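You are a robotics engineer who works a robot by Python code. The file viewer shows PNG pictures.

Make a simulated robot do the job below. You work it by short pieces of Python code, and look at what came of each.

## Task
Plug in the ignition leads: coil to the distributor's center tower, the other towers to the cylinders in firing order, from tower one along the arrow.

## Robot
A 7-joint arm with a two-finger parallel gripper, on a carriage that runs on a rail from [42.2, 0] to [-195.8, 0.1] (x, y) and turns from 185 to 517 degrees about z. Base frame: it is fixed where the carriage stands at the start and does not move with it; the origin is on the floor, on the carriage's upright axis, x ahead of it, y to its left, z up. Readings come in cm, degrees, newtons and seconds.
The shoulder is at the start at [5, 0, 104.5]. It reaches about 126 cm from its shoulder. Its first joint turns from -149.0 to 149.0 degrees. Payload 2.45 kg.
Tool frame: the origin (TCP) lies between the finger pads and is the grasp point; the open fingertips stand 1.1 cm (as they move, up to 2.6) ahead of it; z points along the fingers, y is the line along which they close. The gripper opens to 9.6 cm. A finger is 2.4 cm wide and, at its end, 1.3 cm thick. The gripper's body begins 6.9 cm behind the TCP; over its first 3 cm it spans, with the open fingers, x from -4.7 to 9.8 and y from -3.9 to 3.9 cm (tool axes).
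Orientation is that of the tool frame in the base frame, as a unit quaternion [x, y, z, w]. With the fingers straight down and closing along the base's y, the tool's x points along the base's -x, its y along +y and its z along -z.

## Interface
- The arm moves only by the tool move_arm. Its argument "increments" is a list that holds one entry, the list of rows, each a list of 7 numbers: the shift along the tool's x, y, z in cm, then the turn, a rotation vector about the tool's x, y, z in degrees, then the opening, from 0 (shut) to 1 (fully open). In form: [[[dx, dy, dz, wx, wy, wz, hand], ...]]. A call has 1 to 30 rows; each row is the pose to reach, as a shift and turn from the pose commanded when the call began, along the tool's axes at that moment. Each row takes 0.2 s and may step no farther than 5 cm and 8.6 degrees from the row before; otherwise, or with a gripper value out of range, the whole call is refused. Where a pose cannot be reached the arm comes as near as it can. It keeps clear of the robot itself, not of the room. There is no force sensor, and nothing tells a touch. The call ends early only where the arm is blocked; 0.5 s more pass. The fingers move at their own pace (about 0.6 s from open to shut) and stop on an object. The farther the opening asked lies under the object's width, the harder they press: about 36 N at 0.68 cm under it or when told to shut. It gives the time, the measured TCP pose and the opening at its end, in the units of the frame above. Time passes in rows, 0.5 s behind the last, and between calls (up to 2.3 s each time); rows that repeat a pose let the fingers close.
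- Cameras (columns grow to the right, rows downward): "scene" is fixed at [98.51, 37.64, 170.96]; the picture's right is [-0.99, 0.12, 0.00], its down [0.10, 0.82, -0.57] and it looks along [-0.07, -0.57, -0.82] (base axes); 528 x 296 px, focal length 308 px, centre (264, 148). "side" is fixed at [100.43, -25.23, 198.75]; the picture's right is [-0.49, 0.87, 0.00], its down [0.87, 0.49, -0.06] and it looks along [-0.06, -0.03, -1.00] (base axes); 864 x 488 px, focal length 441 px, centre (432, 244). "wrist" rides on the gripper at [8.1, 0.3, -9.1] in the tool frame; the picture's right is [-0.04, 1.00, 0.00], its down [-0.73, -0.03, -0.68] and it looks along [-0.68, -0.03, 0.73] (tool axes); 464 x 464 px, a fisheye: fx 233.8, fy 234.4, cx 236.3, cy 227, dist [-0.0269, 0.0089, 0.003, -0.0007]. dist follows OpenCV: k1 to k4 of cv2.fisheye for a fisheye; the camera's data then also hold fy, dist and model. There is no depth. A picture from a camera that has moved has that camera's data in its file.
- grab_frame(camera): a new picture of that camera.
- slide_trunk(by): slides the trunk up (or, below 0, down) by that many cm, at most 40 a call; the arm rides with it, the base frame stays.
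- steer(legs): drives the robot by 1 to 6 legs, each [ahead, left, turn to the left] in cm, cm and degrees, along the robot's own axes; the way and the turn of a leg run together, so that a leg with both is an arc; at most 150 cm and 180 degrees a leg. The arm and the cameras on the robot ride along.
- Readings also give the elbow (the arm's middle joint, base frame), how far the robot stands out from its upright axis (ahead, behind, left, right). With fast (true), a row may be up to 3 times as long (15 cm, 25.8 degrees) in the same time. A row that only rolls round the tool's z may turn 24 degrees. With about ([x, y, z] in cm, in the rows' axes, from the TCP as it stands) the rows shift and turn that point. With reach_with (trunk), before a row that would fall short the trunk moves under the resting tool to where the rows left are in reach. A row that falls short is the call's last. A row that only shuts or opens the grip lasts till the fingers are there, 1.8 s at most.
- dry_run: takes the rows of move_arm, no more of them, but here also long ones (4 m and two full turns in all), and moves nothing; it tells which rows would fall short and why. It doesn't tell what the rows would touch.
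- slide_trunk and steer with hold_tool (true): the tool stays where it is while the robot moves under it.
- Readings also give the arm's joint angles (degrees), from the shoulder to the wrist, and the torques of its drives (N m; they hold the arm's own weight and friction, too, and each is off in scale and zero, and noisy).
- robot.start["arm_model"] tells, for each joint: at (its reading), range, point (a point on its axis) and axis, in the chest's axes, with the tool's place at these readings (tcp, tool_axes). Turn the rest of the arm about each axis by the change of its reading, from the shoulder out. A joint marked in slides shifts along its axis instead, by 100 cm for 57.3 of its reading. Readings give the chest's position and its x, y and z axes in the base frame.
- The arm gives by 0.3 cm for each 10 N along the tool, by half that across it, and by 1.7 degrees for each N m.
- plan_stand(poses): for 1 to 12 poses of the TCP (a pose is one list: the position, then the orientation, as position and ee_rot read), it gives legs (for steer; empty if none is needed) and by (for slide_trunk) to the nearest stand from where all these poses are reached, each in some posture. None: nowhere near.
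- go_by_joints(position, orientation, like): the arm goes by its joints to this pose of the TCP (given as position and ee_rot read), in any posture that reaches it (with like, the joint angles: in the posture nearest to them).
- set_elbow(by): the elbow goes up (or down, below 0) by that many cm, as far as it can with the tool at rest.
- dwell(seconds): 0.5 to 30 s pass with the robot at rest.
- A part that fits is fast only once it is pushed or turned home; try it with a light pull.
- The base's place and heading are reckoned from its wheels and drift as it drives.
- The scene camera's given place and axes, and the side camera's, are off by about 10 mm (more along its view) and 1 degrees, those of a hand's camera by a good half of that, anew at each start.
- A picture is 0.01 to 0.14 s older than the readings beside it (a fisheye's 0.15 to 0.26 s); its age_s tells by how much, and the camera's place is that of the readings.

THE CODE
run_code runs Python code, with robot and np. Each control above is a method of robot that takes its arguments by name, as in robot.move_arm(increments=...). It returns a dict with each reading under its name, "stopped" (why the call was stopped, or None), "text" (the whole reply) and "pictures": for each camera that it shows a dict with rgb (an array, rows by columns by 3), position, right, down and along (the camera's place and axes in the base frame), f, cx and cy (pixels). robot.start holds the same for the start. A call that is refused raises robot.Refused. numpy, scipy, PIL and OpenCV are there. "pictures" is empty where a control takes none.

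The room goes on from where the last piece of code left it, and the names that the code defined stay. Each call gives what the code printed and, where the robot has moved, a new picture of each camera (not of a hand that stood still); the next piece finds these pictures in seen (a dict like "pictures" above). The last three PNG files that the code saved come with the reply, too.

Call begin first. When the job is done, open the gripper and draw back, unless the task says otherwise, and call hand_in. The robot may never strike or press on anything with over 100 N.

Request:
begin()

```text
The code runs in /workdir/runs/start0.
time_s: 0.0
position: [59.65, -47.24, 110.89]
ee_rot: [0.001, 1.0, 0.0, 0.0]
finger_gap: 9.62
joint angles: [40.9, 111.3, 7.4, 10.7, 0.0, -111.3, -40.9]
joint torques: [0.09, 20.08, 17.84, 8.79, -0.15, -0.26, 0.17]
elbow: [52.39, -41.28, 128.91]
trunk travel left (down, up): [-55.0, 16.0]
robot x, y, heading: [0.11, -0.09, -0.2]
stands out: [64.9, 216.8, 28.1, 54.2]
chest position: [0.03, -0.02, 104.44]
chest axes: [[1.0, 0.0, 0.0], [0.0, 1.0, 0.0], [0.0, 0.0, 1.0]]
at 0 s; pictures: scene, wrist, side
```

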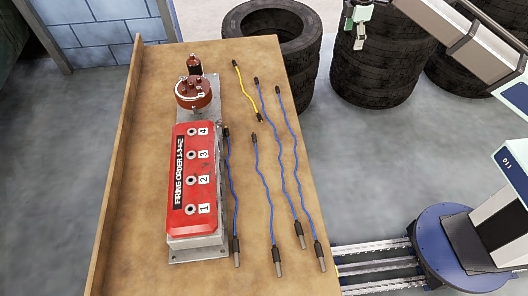

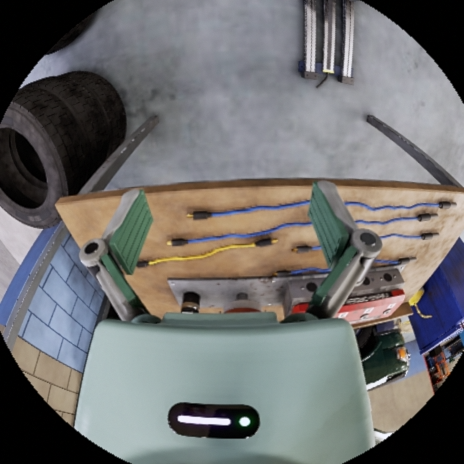

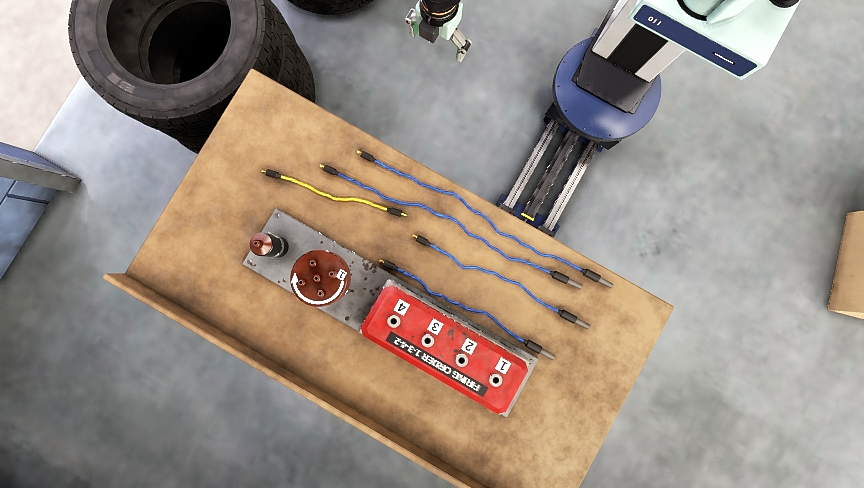

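```python
import numpy as np, cv2
from PIL import Image
s=robot.start
for k,v in s.items():
    if k not in('pictures',): print(k,v)
for c,p in s['pictures'].items():
    print(c,{k:(v if k!='rgb' else v.shape) for k,v in p.items()})
def crop(p,x0,y0,x1,y1,sc,name):
    im=Image.fromarray(p['rgb'] if isinstance(p,dict) else p).crop((x0,y0,x1,y1)).resize((int((x1-x0)*sc),int((y1-y0)*sc)),Image.LANCZOS); im.save(name)
crop(s['pictures']['side'],230,130,630,430,3.5,'a.png')
crop(s['pictures']['scene'],140,30,360,296,4.5,'b.png')
crop(s['pictures']['side'],235,200,375,330,8,'c.png')
```

```text
stopped None
text time_s: 0.0
position: [59.65, -47.24, 110.89]
ee_rot: [0.001, 1.0, 0.0, 0.0]
finger_gap: 9.62
joint angles: [40.9, 111.3, 7.4, 10.7, 0.0, -111.3, -40.9]
joint torques: [0.09, 20.08, 17.84, 8.79, -0.15, -0.26, 0.17]
elbow: [52.39, -41.28, 128.91]
trunk travel left (down, up): [-55.0, 16.0]
robot x, y, heading: [0.11, -0.09, -0.2]
stands out: [64.9, 216.8, 28.1, 54.2]
chest position: [0.03, -0.02, 104.44]
chest axes: [[1.0, 0.0, 0.0], [0.0, 1.0, 0.0], [0.0, 0.0, 1.0]]
time_s 0.0
position [59.65, -47.24, 110.89]
ee_rot [0.001, 1.0, 0.0, 0.0]
finger_gap 9.62
joint angles [40.9, 111.3, 7.4, 10.7, 0.0, -111.3, -40.9]
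joint torques [0.09, 20.08, 17.84, 8.79, -0.15, -0.26, 0.17]
elbow [52.39, -41.28, 128.91]
trunk travel left (down, up) [-55.0, 16.0]
robot x, y, heading [0.11, -0.09, -0.2]
stands out [64.9, 216.8, 28.1, 54.2]
chest position [0.03, -0.02, 104.44]
chest axes [[1.0, 0.0, 0.0], [0.0, 1.0, 0.0], [0.0, 0.0, 1.0]]
arm_model {'at': [40.85, 111.3, 7.38, 10.69, 0.0, -111.3, -40.85], 'range': [[-147.0, 147.0], [38.0, 138.0], [0.0, 17.0], [0.0, 17.0], [-164.0, 164.0], [-115.0, 115.0], [-172.0, 172.0]], 'point': [[5.0, 0.0, -13.0], [5.0, 0.0, 0.0], [38.04, -28.57, 17.03], [52.6, -41.16, 24.54], [52.6, -41.16, 24.54], [59.64, -47.26, 28.17], [59.64, -47.26, 21.67]], 'axis': [[0.0, 0.0, -1.0], [-0.6541, -0.7564, 0.0], [0.7047, -0.6094, 0.3633], [0.7047, -0.6094, 0.3633], [0.7047, -0.6094, 0.3633], [-0.6542, -0.7564, 0.0], [0.0, -0.0001, -1.0]], 'slides': [False, False, True, True, False, False, False], 'tcp': [59.64, -47.26, 6.51], 'tool_axes': [[-1.0, 0.0001, 0.0], [0.0001, 1.0, -0.0001], [0.0, -0.0001, -1.0]]}
scene {'position': array([ 98.51,  37.64, 170.96]), 'right': array([-0.9925,  0.1225,  0.    ]), 'down': array([ 0.1007,  0.8156, -0.5698]), 'along': array([-0.0698, -0.5655, -0.8218]), 'f': 307.7, 'cx': 264.0, 'cy': 148.0, 'age_s': 0.113, 'rgb': (296, 528, 3)}
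wrist {'position': array([ 51.63, -46.89, 119.93]), 'right': array([0.0401, 0.9992, 0.    ]), 'down': array([ 0.7341, -0.0295,  0.6784]), 'along': array([ 0.6778, -0.0272, -0.7348]), 'f': 233.8, 'cx': 236.3, 'cy': 227.0, 'fy': 234.4, 'dist': array([-0.0269,  0.0089,  0.003 , -0.0007]), 'model': 'fisheye', 'age_s': 0.226, 'rgb': (464, 464, 3)}
side {'position': array([100.43, -25.23, 198.75]), 'right': array([-0.4922,  0.8705,  0.    ]), 'down': array([ 0.8688,  0.4912, -0.0633]), 'along': array([-0.0551, -0.0312, -0.998 ]), 'f': 441.3, 'cx': 432.0, 'cy': 244.0, 'age_s': 0.078, 'rgb': (488, 864, 3)}
at 0 s; pictures: a.png, b.png, c.png
```

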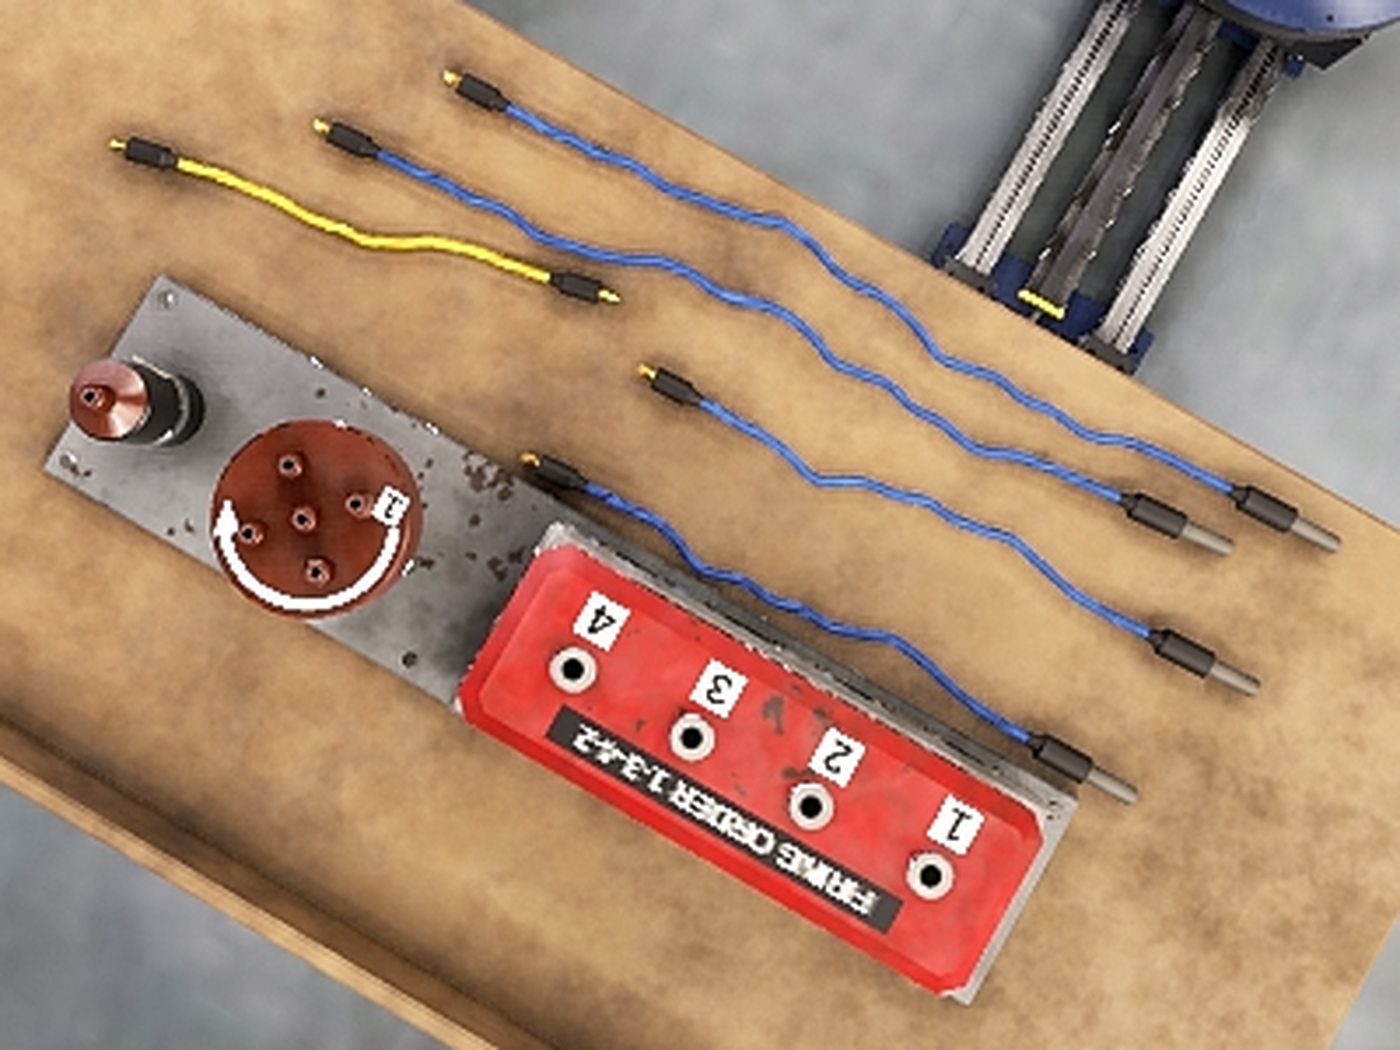

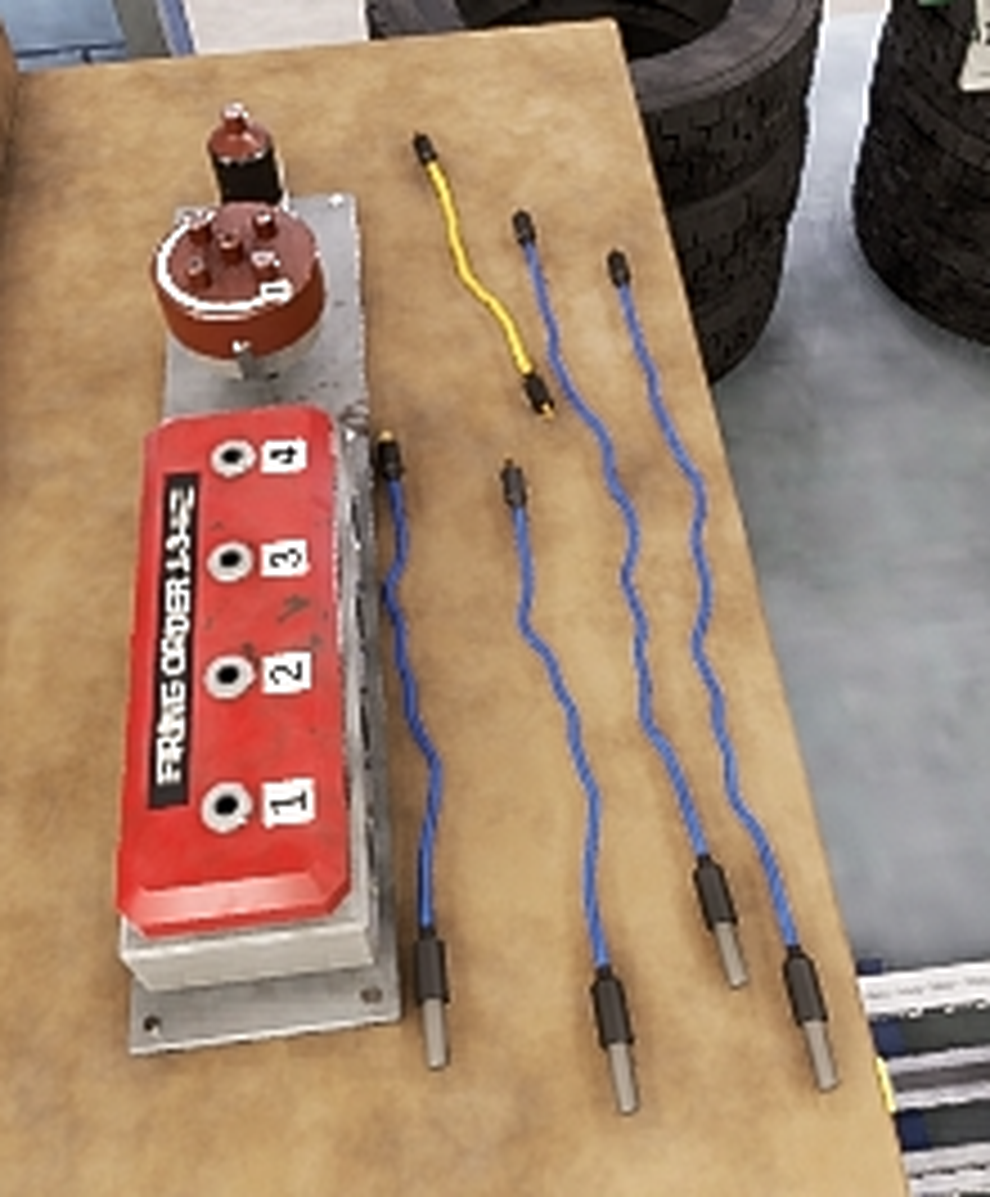

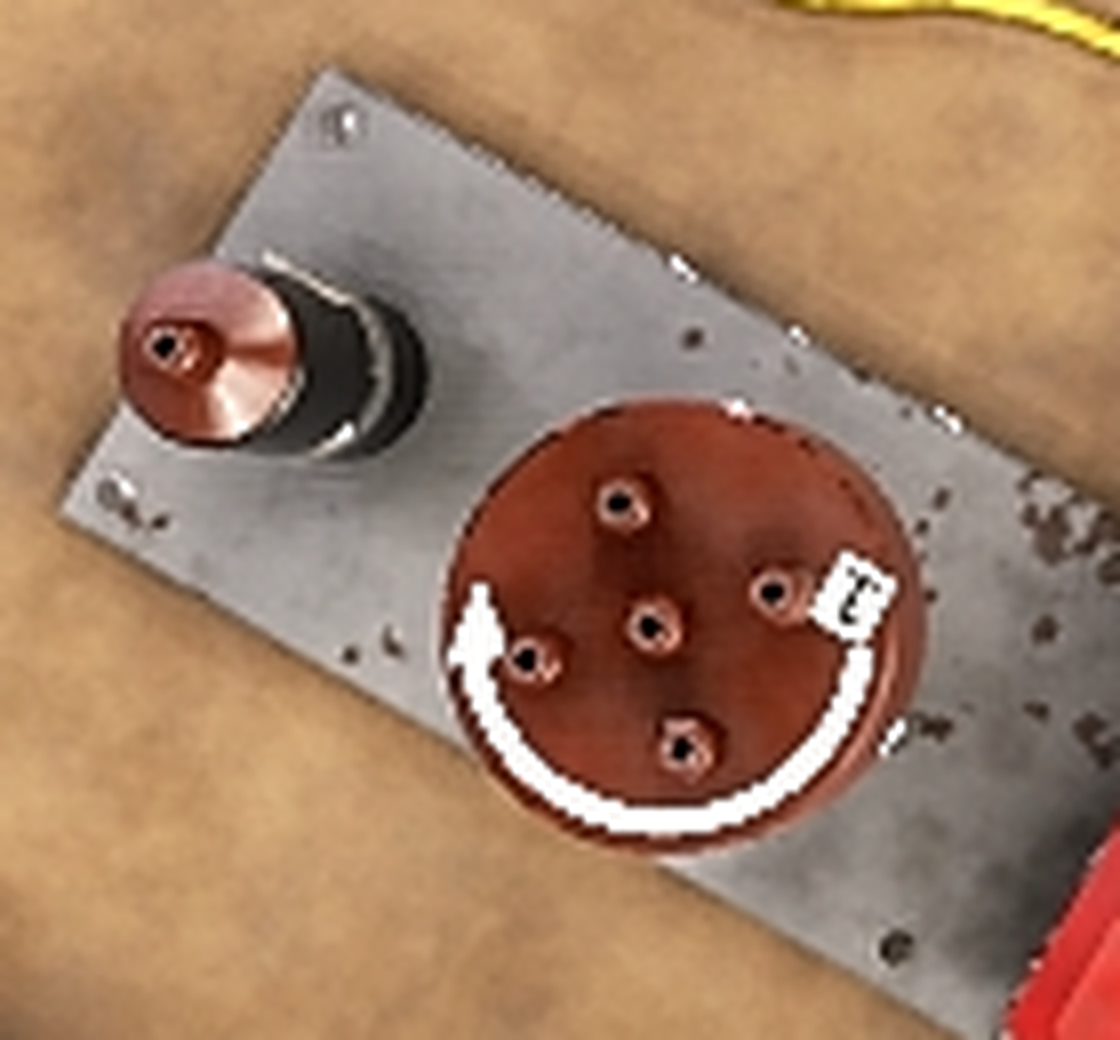

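```python
from scipy.spatial.transform import Rotation as Rot
def ray(p,u,v):
    if p.get('model')=='fisheye':
        K=np.array([[p['f'],0,p['cx']],[0,p['fy'],p['cy']],[0,0,1.]])
        xd=(u-p['cx'])/p['f']; yd=(v-p['cy'])/p['fy']; td=np.hypot(xd,yd); k=p['dist']
        t=td
        for _ in range(20):
            t=td/(1+k[0]*t**2+k[1]*t**4+k[2]*t**6+k[3]*t**8)
        d=np.array([np.sin(t)*xd/max(td,1e-9),np.sin(t)*yd/max(td,1e-9),np.cos(t)])
    else:
        d=np.array([(u-p['cx'])/p['f'],(v-p['cy'])/p['f'],1.])
    w=d[0]*np.array(p['right'])+d[1]*np.array(p['down'])+d[2]*np.array(p['along'])
    return np.array(p['position'],float),w/np.linalg.norm(w)
def proj(p,X):
    X=np.asarray(X,float); d=X-np.array(p['position'])
    x=d@np.array(p['right']); y=d@np.array(p['down']); z=d@np.array(p['along'])
    if p.get('model')=='fisheye':
        r=np.hypot(x,y); t=np.arctan2(r,z); k=p['dist']
        td=t*(1+k[0]*t**2+k[1]*t**4+k[2]*t**6+k[3]*t**8)
        return np.stack([p['cx']+p['f']*td*x/np.maximum(r,1e-9),p['cy']+p['fy']*td*y/np.maximum(r,1e-9)],-1)
    return np.stack([p['cx']+p['f']*x/z,p['cy']+p['f']*y/z],-1)
def tri(obs):
    A=np.zeros((3,3));b=np.zeros(3);R=[]
    for p,u,v in obs:
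        o,d=ray(p,u,v);M=np.eye(3)-np.outer(d,d);A+=M;b+=M@o;R.append((o,M))
    X=np.linalg.solve(A,b)
    return X,[round(float(np.linalg.norm(M@(X-o))),2) for o,M in R]
def onz(p,u,v,z):
    o,d=ray(p,u,v); return o+d*(z-o[2])/d[2]
np.set_printoptions(precision=2,suppress=True,linewidth=150)
S0=s['pictures']['side'];C0=s['pictures']['scene']
a=lambda x,y:(230+x/3.5,130+y/3.5); b=lambda x,y:(140+x/4.5,30+y/4.5); c=lambda x,y:(235+x/8,200+y/8)
pts={'coil':(c(164,346),b(234,110)),'ctr':(c(649,626),b(229,241)),'T1':(c(772,592),b(263,259)),'TB':(c(681,748),b(196,267)),'TC':(c(526,659),b(200,224)),'TD':(c(619,503),b(265,218)),
'c4':(a(573,668),b(232,457)),'c3':(a(692,737),b(230,559)),'c2':(a(811,806),b(228,675)),'c1':(a(930,875),b(226,805)),
'Ya':(a(148,153),b(425,150)),'Yb':(a(578,287),b(537,392)),
'L1a':(a(555,472),b(388,458)),'L1b':(a(1060,760),b(431,965)),'L1t':(a(1137,798),b(437,1065)),
'L2a':(a(675,387),b(514,487)),'L2b':(a(1183,655),b(612,1008)),'L2t':(a(1258,688),b(627,1110)),
'L3a':(a(350,140),b(524,228)),'L3b':(a(1155,513),b(714,893)),'L3t':(a(1232,549),b(738,983)),
'L4a':(a(481,94),b(617,268)),'L4b':(a(1266,508),b(805,987)),'L4t':(a(1339,545),b(828,1087)),
'tabcorner':((252,68),b(611,18)),'platecorner':(a(1077,797),b(400,1018)),'platecorner2':(a(163,277),b(356,195))}
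P0={}
for k,(u,v) in pts.items():
    X,e=tri([(S0,*u),(C0,*v)]);P0[k]=X;print(k,X,e)
```

```text
coil [115.18 -66.32  90.92] [0.4, 0.4]
ctr [115.24 -48.94  91.52] [0.33, 0.33]
T1 [112.45 -46.15  91.86] [0.36, 0.36]
TB [117.88 -46.24  91.55] [0.38, 0.38]
TC [117.88 -51.8   91.04] [0.46, 0.46]
TD [112.44 -51.71  91.16] [0.4, 0.4]
c4 [115.04 -27.54  90.12] [0.34, 0.34]
c3 [114.99 -18.02  90.72] [0.36, 0.36]
c2 [114.98  -8.62  91.03] [0.39, 0.39]
c1 [114.97   0.69  91.28] [0.41, 0.41]
Ya [ 98.35 -78.61  74.52] [0.15, 0.15]
Yb [ 90.74 -42.37  76.72] [0.23, 0.23]
L1a [104.35 -36.67  76.6 ] [0.27, 0.27]
L1b [103.99   8.14  79.03] [0.63, 0.63]
L1t [103.83  14.59  79.18] [0.41, 0.41]
L2a [ 93.91 -31.69  77.35] [0.23, 0.23]
L2b [92.44 12.48 79.4 ] [0.56, 0.56]
L2t [92.1  18.74 79.18] [0.27, 0.27]
L3a [ 89.43 -64.47  75.65] [0.15, 0.15]
L3b [84.12  5.57 78.96] [0.33, 0.33]
L3t [83.74 11.91 79.45] [0.29, 0.29]
L4a [ 81.22 -56.9   76.63] [0.05, 0.05]
L4b [79.56 12.71 79.5 ] [0.41, 0.41]
L4t [79.39 18.97 79.39] [0.3, 0.3]
tabcorner [  74.96 -100.16   73.51] [0.38, 0.38]
platecorner [106.1   10.98  77.8 ] [0.4, 0.4]
platecorner2 [106.12 -72.23  74.84] [0.5, 0.5]
at 0 s; pictures: none, as the robot has not moved
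```

```python
ST={}
def upd(r):
    ST['r']=r; ST['p']=np.array(r['position'],float); ST['R']=Rot.from_quat(r['ee_rot']).as_matrix(); ST['q']=np.array(r['joint angles']); ST['gap']=r['finger_gap']; ST['chest']=np.array(r['chest position']); ST['cax']=np.array(r['chest axes'])
    return r
def sync():
    ST['cp']=ST['p'].copy(); ST['cR']=ST['R'].copy()
upd(s); sync(); ST['h']=1.0
r=robot.slide_trunk(by=14); print(r['text'])
r=robot.steer(legs=[[28,0,0]]); print(r['text']); upd(r); sync()
```

```text
time_s: 2.3
position: [59.67, -47.22, 125.15]
ee_rot: [0.001, 1.0, 0.0, 0.0]
finger_gap: 9.62
joint angles: [40.9, 111.1, 7.4, 10.7, 0.0, -111.1, -40.8]
joint torques: [0.84, 19.87, 18.13, 8.3, -0.11, -0.38, 0.17]
elbow: [52.48, -40.95, 142.98]
trunk travel left (down, up): [-69.0, 2.0]
robot x, y, heading: [0.11, -0.09, -0.2]
stands out: [64.9, 216.8, 28.1, 54.2]
chest position: [-0.05, -0.03, 118.75]
chest axes: [[1.0, 0.0, 0.0], [0.0, 1.0, 0.0], [0.0, 0.0, 1.0]]
time_s: 4.5
position: [87.14, -47.26, 125.04]
ee_rot: [0.001, 1.0, 0.0, 0.0]
finger_gap: 9.62
joint angles: [40.8, 111.1, 7.4, 10.7, 0.0, -111.1, -40.8]
joint torques: [-0.09, 19.75, 17.33, 7.7, -0.04, -0.19, 0.15]
elbow: [80.42, -41.22, 142.74]
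trunk travel left (down, up): [-69.2, 1.8]
robot x, y, heading: [27.47, -0.05, 0.0]
stands out: [64.9, 244.3, 28.1, 54.2]
chest position: [27.48, 0.01, 118.65]
chest axes: [[1.0, -0.0001, -0.0002], [0.0001, 1.0, 0.0], [0.0002, 0.0, 1.0]]
at 5 s; pictures: scene, wrist, side
```

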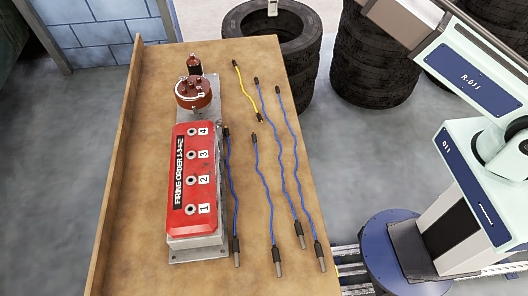

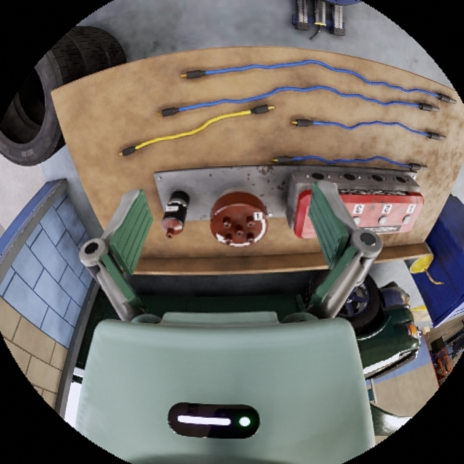

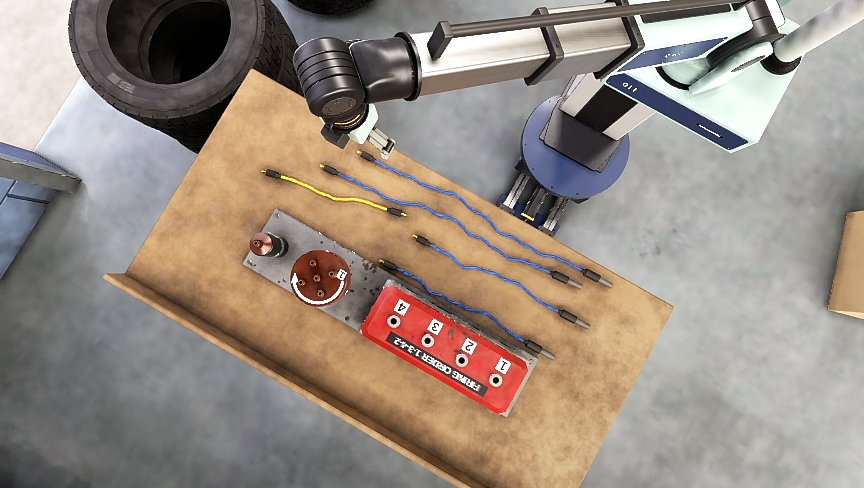

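```python
AM=s['arm_model']
def fk(q,chest=None):
    chest=ST['chest'] if chest is None else chest
    R=np.eye(3);t=np.zeros(3)
    for i in range(7):
        d=q[i]-AM['at'][i];ax=np.array(AM['axis'][i]);ax=ax/np.linalg.norm(ax);pt=np.array(AM['point'][i])
        if AM['slides'][i]:
            Ri=np.eye(3);ti=ax*d*100/57.2958
        else:
            Ri=Rot.from_rotvec(ax*np.radians(d)).as_matrix();ti=pt-Ri@pt
        t=R@ti+t;R=R@Ri
    return R@np.array(AM['tcp'])+t+chest,R@np.array(AM['tool_axes']).T
print(fk(ST['q']),ST['p'])
def ik(p,R,chest=None):
    chest=ST['chest'] if chest is None else chest
    w=np.asarray(p)-21.66*R[:,2]-chest-np.array([5,0,0])
    j1=-np.degrees(np.arctan2(w[1],w[0]));L=np.linalg.norm(w);j2=90+np.degrees(np.arcsin(w[2]/L))
    e=18.07+(L-77.54)*0.572958
    out=[]
    a=w/L
    _,R0=fk([j1,j2,e/2,e/2,0,0,0],chest)
    M=R0.T@R
    from scipy.optimize import least_squares
    for g in [(0,-60,0),(90,-60,90),(-90,-60,-90),(90,60,-90),(-90,60,90),(0,60,0),(170,60,170),(90,-60,-90),(-90,-60,90)]:
        f=lambda x:Rot.from_matrix(fk([j1,j2,e/2,e/2,*x],chest)[1].T@R).as_rotvec()
        o=least_squares(f,g)
        x=(o.x+180)%360-180
        if o.cost<1e-8 and not any(np.allclose(x,y[3:],atol=0.5) for y in out): out.append(np.array([j1,j2,e,*x]))
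        if len(out)==2:break
    return out
def ori(yaw,el,roll=0):
    # fingers point toward azimuth yaw, el degrees below horizontal; roll 0: camera (+x) on the under/near side; roll 180: camera on top/far side
    y=np.radians(yaw);e=np.radians(el)
    z=np.array([np.cos(y)*np.cos(e),np.sin(y)*np.cos(e),-np.sin(e)])
    yy=np.array([-np.sin(y),np.cos(y),0]);x=np.cross(yy,z)
    return np.stack([x,yy,z],1)@Rot.from_rotvec([0,0,np.radians(roll)]).as_matrix()
def rows_to(way,step=3.0,astep=6.0):
    p0,R0,h0=ST['cp'],ST['cR'],ST['h'];out=[]
    for w in way:
        p1=np.asarray(w[0],float) if w[0] is not None else p0; R1=w[1] if len(w)>1 and w[1] is not None else R0; h1=w[2] if len(w)>2 and w[2] is not None else h0
        rv=Rot.from_matrix(R0.T@R1).as_rotvec()
        n=max(1,int(np.ceil(max(np.linalg.norm(p1-p0)/step,np.degrees(np.linalg.norm(rv))/astep))))
        for i in range(1,n+1):
            out.append((p0+(p1-p0)*i/n,R0@Rot.from_rotvec(rv*i/n).as_matrix(),h1))
        p0,R0,h0=p1,R1,h1
    return out
def enc(ch):
    return [[*map(float,ST['cR'].T@(p-ST['cp'])),*map(float,np.degrees(Rot.from_matrix(ST['cR'].T@R).as_rotvec())),float(h)] for p,R,h in ch]
def err():
    return ST['p']-ST['cp'],np.degrees(Rot.from_matrix(ST['R']@ST['cR'].T).as_rotvec())
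def status():
    e=err();print('p',ST['p'],'err',e[0],e[1],'gap',ST['gap'],'q',ST['q'],'chest',ST['chest'])
def run(poses,quiet=False):
    for i in range(0,len(poses),30):
        ch=poses[i:i+30]
        r=robot.move_arm(increments=[enc(ch)]);upd(r)
        ST['cp'],ST['cR'],ST['h']=ch[-1][0].copy(),ch[-1][1].copy(),ch[-1][2]
        if r['stopped'] or np.linalg.norm(ST['p']-ST['cp'])>2.5:
            print('STOPPED',r['stopped'],r['text']);status();sync();raise RuntimeError('stopped')
    if not quiet: status()
    return r
def go(*way,step=3.0,astep=6.0,quiet=False): return run(rows_to(way,step,astep),quiet)
def grip(h,n=1,quiet=False): return run([(ST['cp'],ST['cR'],h)]*n,quiet)
def dry(*way):
    ch=rows_to(way,1000,90);print(robot.dry_run(increments=[enc(ch)])['text'])
def snap(cam='wrist'):
    r=robot.grab_frame(camera=cam);p=dict(r['pictures'][cam]);p['tp']=ST['p'].copy();p['tR']=ST['R'].copy();p['cp']=ST['cp'].copy();p['cR']=ST['cR'].copy();p['q']=ST['q'].copy();return p
ST['cR']=ori(0,90)
R=ori(0,10,90);print(ik([105,-25,160],R))
r=robot.grab_frame(camera='wrist');print(r.keys());print(r['text'])
dry(([105,-25,160],ori(0,10,0)),(None,R))
```

```text
(array([ 87.27, -47.3 , 124.93]), array([[-1.,  0., -0.],
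       [ 0.,  1., -0.],
       [ 0., -0., -1.]])) [ 87.14 -47.26 125.04]
[array([ 26.04, 128.37,  15.28,  32.25, -54.14,  64.86]), array([  26.04,  128.37,   15.28, -147.76,   54.14, -115.12])]
dict_keys(['stopped', 'text', 'taken', 'pictures'])
taken
every row is in reach
at 5 s; pictures: scene, wrist, side
```

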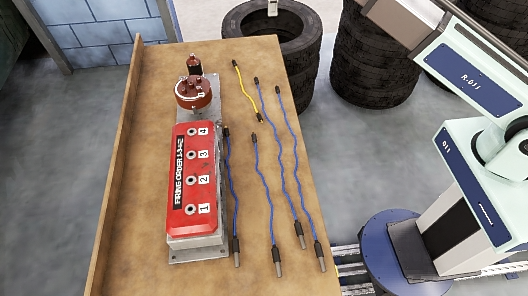

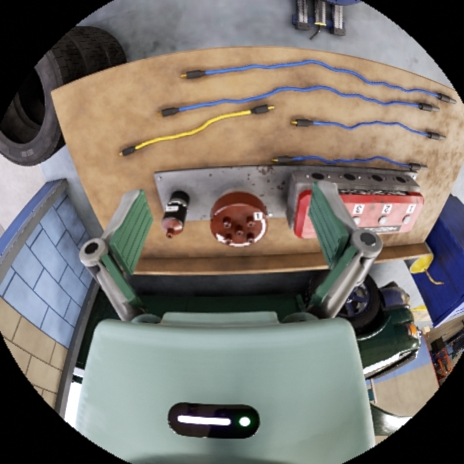

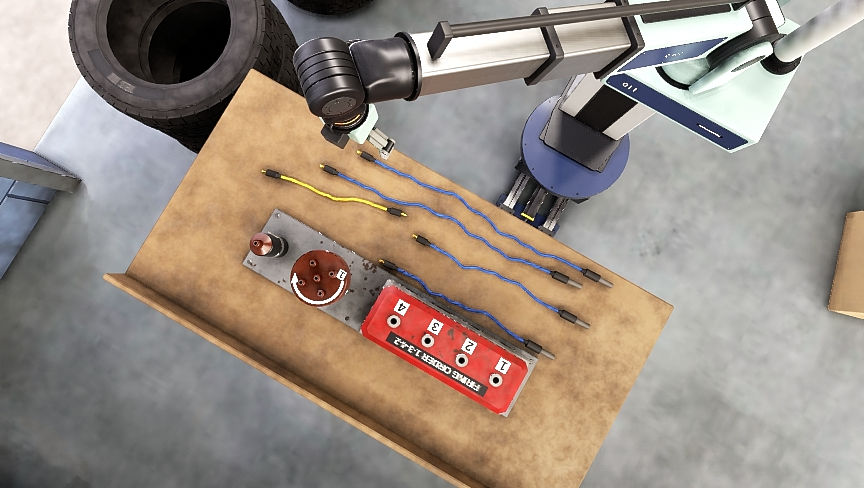

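```python
go(([108,-25,160],ori(0,0,0)))
GA=snap('side')
go((None,ori(0,0,80)),(None,ori(0,0,90)))
GB=snap('side')
grip(0.0,3)
GC=snap('side');WC=snap('wrist')
def ov(p,name,sc=3):
    c=proj(p,p['tp']-8*p['tR'][:,2]);x0,y0=int(c[0]-150),int(c[1]-170)
    im=np.array(Image.fromarray(p['rgb']).crop((x0,y0,x0+300,y0+300)).resize((300*sc,300*sc),Image.LANCZOS))
    for t in [(0,0,0),(0,0,2.6),(0,0,-6.9),(-4.7,0,-6.9),(9.8,0,-6.9),(0,0,-21.66)]:
        u=(proj(p,p['tp']+p['tR']@np.array(t))-[x0,y0])*sc
        cv2.circle(im,(int(u[0]),int(u[1])),3,(255,0,0),-1)
    Image.fromarray(im).save(name)
ov(GA,'a.png');ov(GB,'b.png');ov(GC,'c.png')
```

```text
p [108.11 -25.12 159.91] err [ 0.11 -0.12 -0.09] [-0.08  0.16 -0.24] gap 9.62 q [ 24.8 124.8   6.    9.   38.7 -41.9 -30.9] chest [ 27.51   0.   118.65]
p [108.12 -25.17 159.87] err [ 0.12 -0.17 -0.13] [ 0.    0.11 -0.11] gap 9.62 q [ 24.9 124.8   6.1   8.9  39.  -41.8  58.9] chest [ 27.53   0.01 118.65]
p [108.12 -25.16 159.87] err [ 0.12 -0.16 -0.13] [ 0.11  0.23 -0.11] gap 0.0 q [ 24.9 124.8   6.1   8.9  38.9 -41.9  59. ] chest [ 27.52   0.01 118.65]
at 13 s; pictures: scene, wrist, side, a.png, b.png, c.png
```

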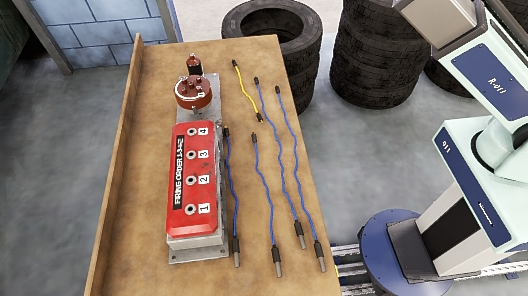

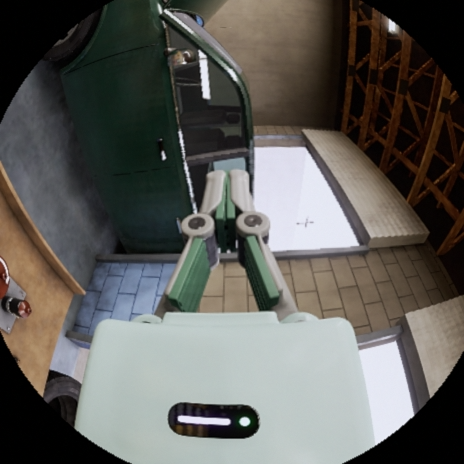

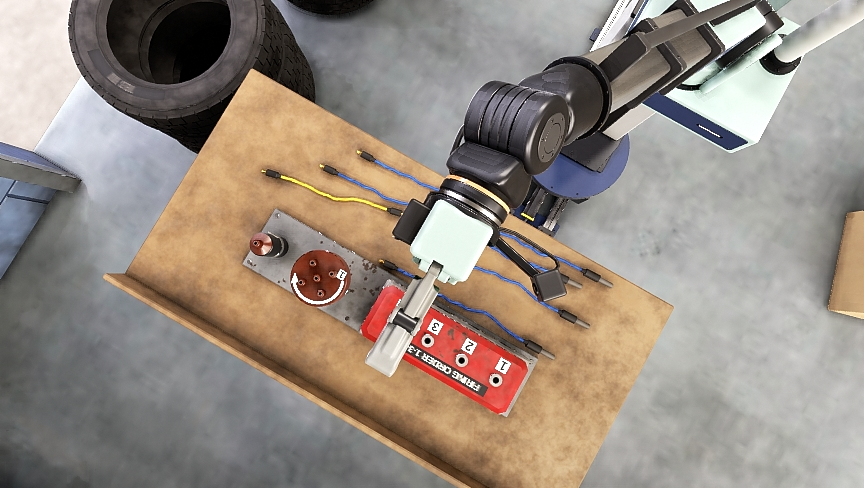

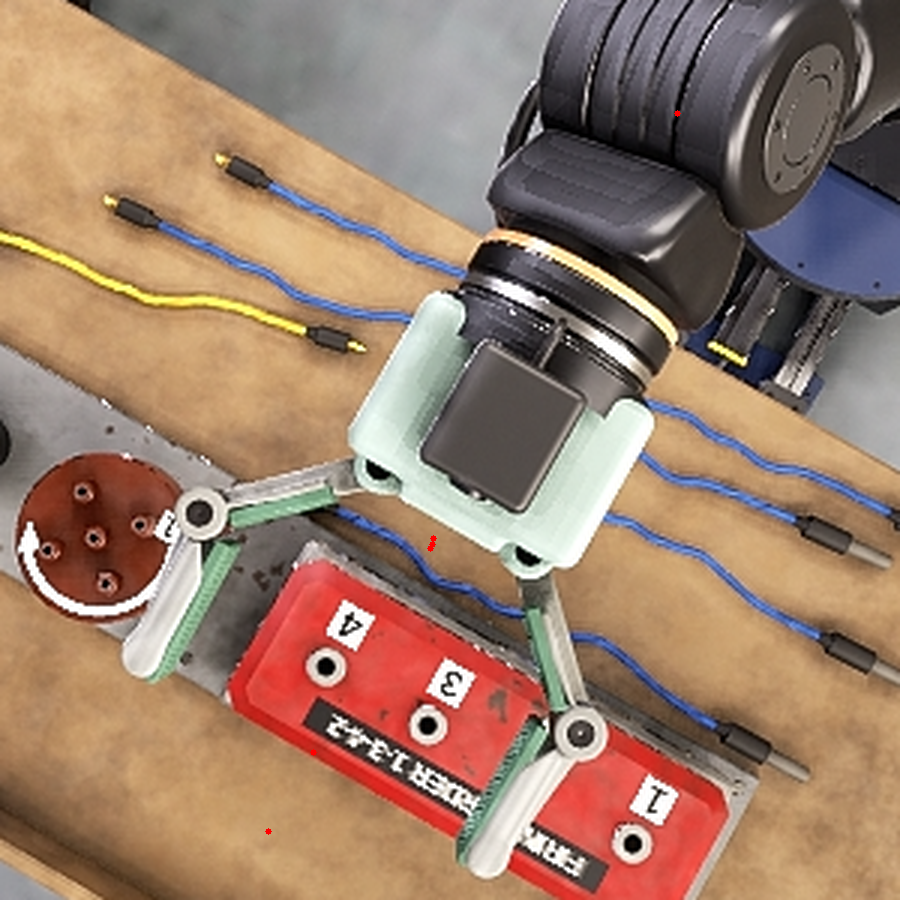

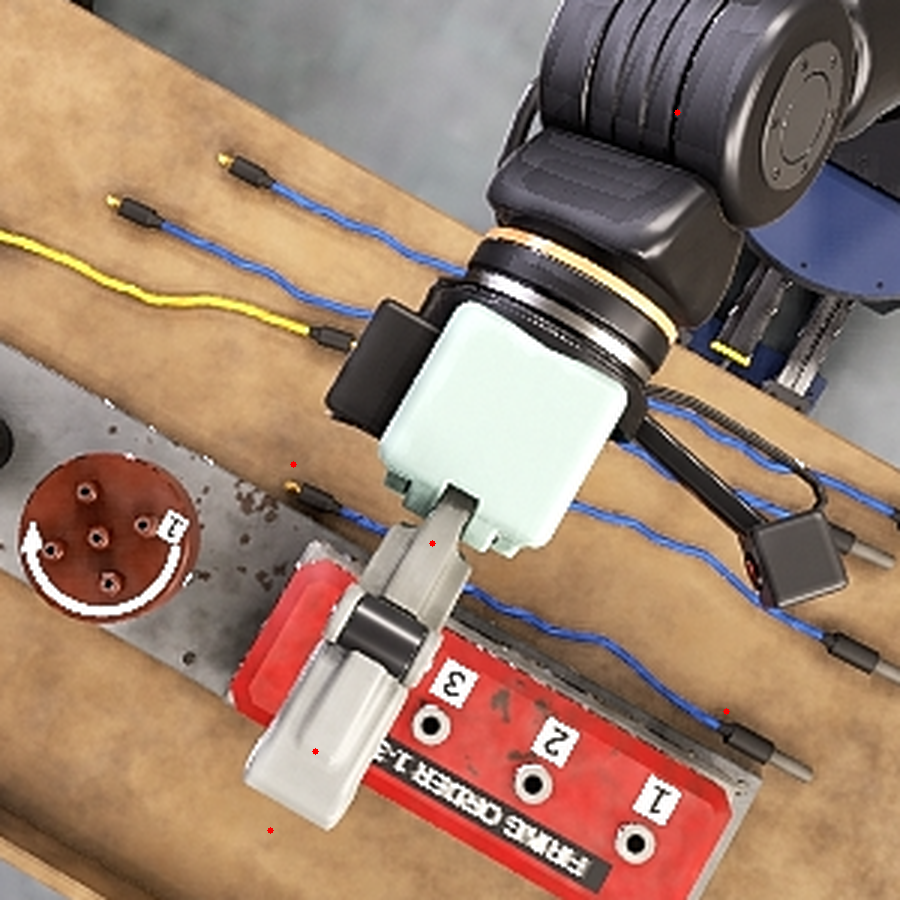

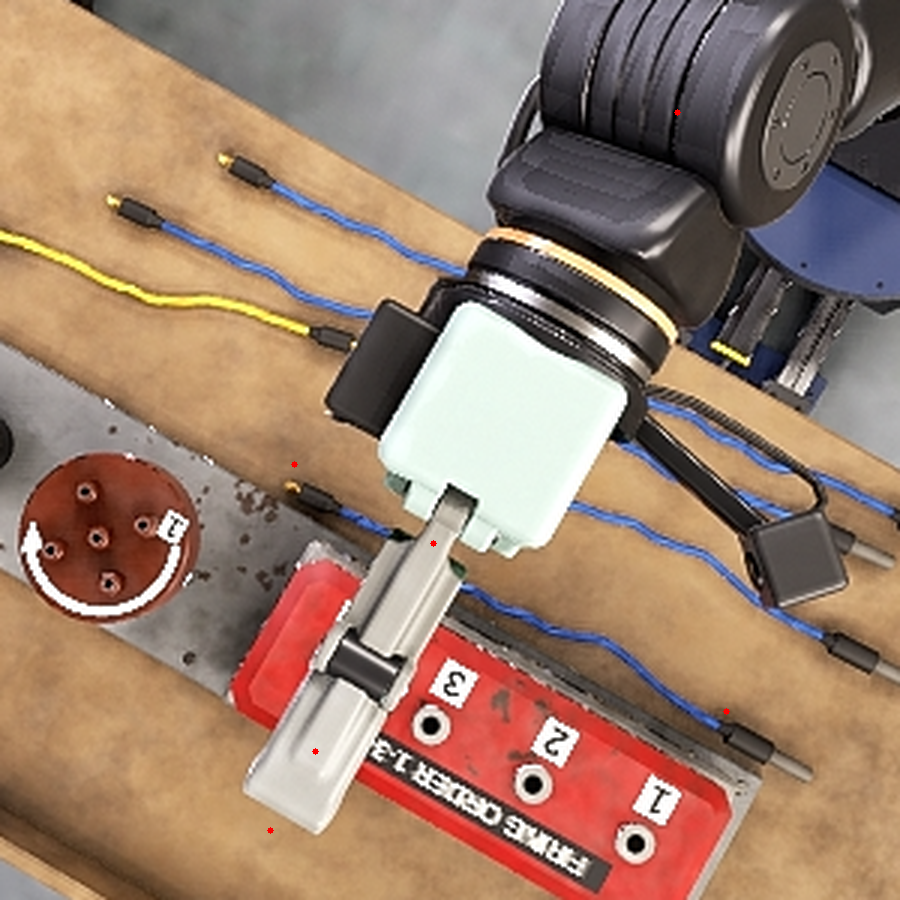

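```python
W0=s['pictures']['wrist'];R0=Rot.from_quat(s['ee_rot']).as_matrix()
Rc0=R0.T@np.stack([W0['right'],W0['down'],W0['along']],1); tc0=R0.T@(W0['position']-np.array(s['position']))
u_,_,v_=np.linalg.svd(Rc0);Rc0=u_@v_
print(Rc0,tc0)
def look(T,d,R):
    return np.asarray(T,float)-d*(R@Rc0[:,2])-R@tc0,R
D=np.array([115.2,-49,91.])
V=[]
go((None,ori(0,0,0),1.0),([105,-45,125],ori(0,80,0)))
for yaw,el,d in [(0,90,25),(0,110,24),(45,100,25),(-45,100,25),(-85,95,25),(-30,75,30)]:
    p,R=look(D,d,ori(yaw,el));print(p,ik(p,R)[0])
```

```text
[[-0.04 -0.73 -0.68]
 [ 1.   -0.03 -0.03]
 [-0.   -0.68  0.73]] [ 8.02  0.33 -9.04]
p [104.9  -45.01 125.05] err [-0.1  -0.01  0.05] [-0.13 -0.21  0.22] gap 9.59 q [ 33.2 108.6  10.4  12.8   5.5 -99.9 -32.1] chest [ 27.5    0.02 118.65]
[106.27 -48.69 100.33] [ 33.43  92.16  24.33   0.01 -92.17 -33.44]
[110.39 -48.71 101.9 ] [  29.74   92.1    29.97  -10.36 -109.34  -31.7 ]
[109.91 -53.85 101.74] [ 32.6   92.66  28.16  -9.79 -94.76 -78.24]
[110.35 -43.71 101.74] [  29.95   92.72   26.94    2.65 -102.38   15.39]
[114.81 -40.92 101.07] [ 27.44  92.46  26.94   4.24 -95.14  57.83]
[102.2  -40.99 100.37] [ 30.5   92.01  16.79   0.14 -77.02  -0.52]
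at 20 s; pictures: scene, wrist, side
```

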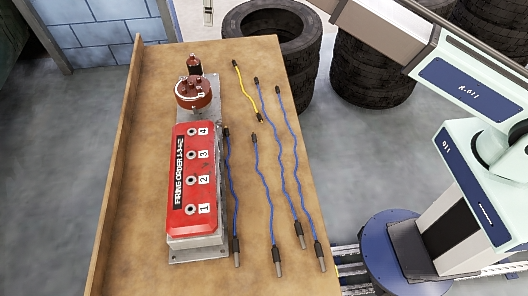

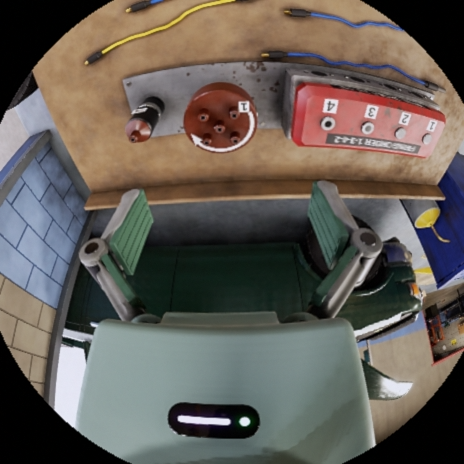

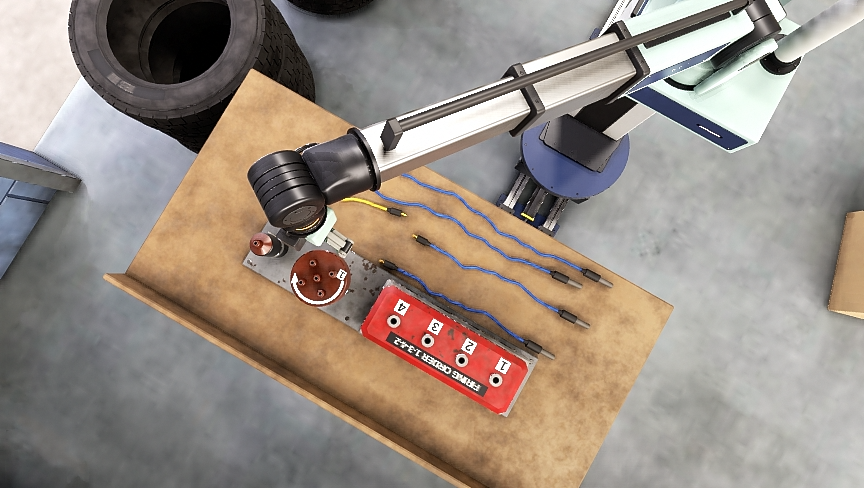

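```python
def settle(t=0.6):
    r=robot.dwell(seconds=t);upd(r)
def view(p,R,h=None):
    go((p,R,h),quiet=True);settle();w=snap();V.append(w);status();return w
for yaw,el,d in [(0,90,25),(0,110,22),(45,100,23),(85,95,23),(-45,100,23),(-85,95,23),(-30,75,28)]:
    view(*look(D,d,ori(yaw,el)))
def sheet(ims,name,cols=3,sc=1.0):
    ims=[(i['rgb'] if isinstance(i,dict) else i) for i in ims]
    ims=[np.array(Image.fromarray(i).resize((int(i.shape[1]*sc),int(i.shape[0]*sc)),Image.LANCZOS)) for i in ims]
    h=max(i.shape[0] for i in ims);w=max(i.shape[1] for i in ims);rows=(len(ims)+cols-1)//cols
    o=np.zeros((rows*h,cols*w,3),np.uint8)
    for k,i in enumerate(ims): o[k//cols*h:k//cols*h+i.shape[0],k%cols*w:k%cols*w+i.shape[1]]=i
    Image.fromarray(o).save(name)
sheet(V,'a.png',3,1.0)
crop(V[1],100,100,380,330,4,'b.png')
```

```text
p [106.29 -48.74 100.29] err [ 0.02 -0.05 -0.04] [-0.   -0.11  0.11] gap 9.59 q [ 33.4  92.1  11.1  13.2   0.1 -92.  -33.5] chest [ 27.52   0.01 118.65]
p [111.1 -48.7  99.9] err [-0.06  0.07 -0.15] [0.13 0.04 0.09] gap 9.59 q [  29.6   91.    14.1   16.2  -10.3 -108.3  -31.4] chest [ 27.52   0.01 118.65]
p [110.8  -53.11  99.97] err [ 0.09  0.01 -0.08] [-0.09  0.02 -0.  ] gap 9.59 q [ 32.   91.6  13.1  15.2  -9.9 -93.7 -77.3] chest [ 27.52   0.01 118.65]
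p [114.57 -55.92  99.45] err [ 0.23 -0.11 -0.04] [-0.04 -0.22 -0.1 ] gap 9.59 q [  33.3   91.3   14.    15.9   -4.4  -88.9 -118.2] chest [ 27.52   0.01 118.65]
p [111.21 -44.49  99.94] err [ 0.13  0.02 -0.11] [0.19 0.23 0.12] gap 9.59 q [  30.1   91.6   12.9   14.7    2.6 -101.5   15.1] chest [ 27.52   0.01 118.65]
p [114.84 -42.13  99.47] err [-0.02  0.02 -0.02] [0.1  0.19 0.04] gap 9.59 q [ 28.1  91.4  12.8  14.5   4.2 -94.3  57.2] chest [ 27.52   0.01 118.65]
p [103.67 -41.85  99.14] err [ 0.03  0.03 -0.16] [-0.13  0.03 -0.08] gap 9.59 q [ 30.4  91.    8.    9.7   0.  -76.1  -0.4] chest [ 27.52   0.01 118.65]
at 41 s; pictures: scene, wrist, side, a.png, b.png
```

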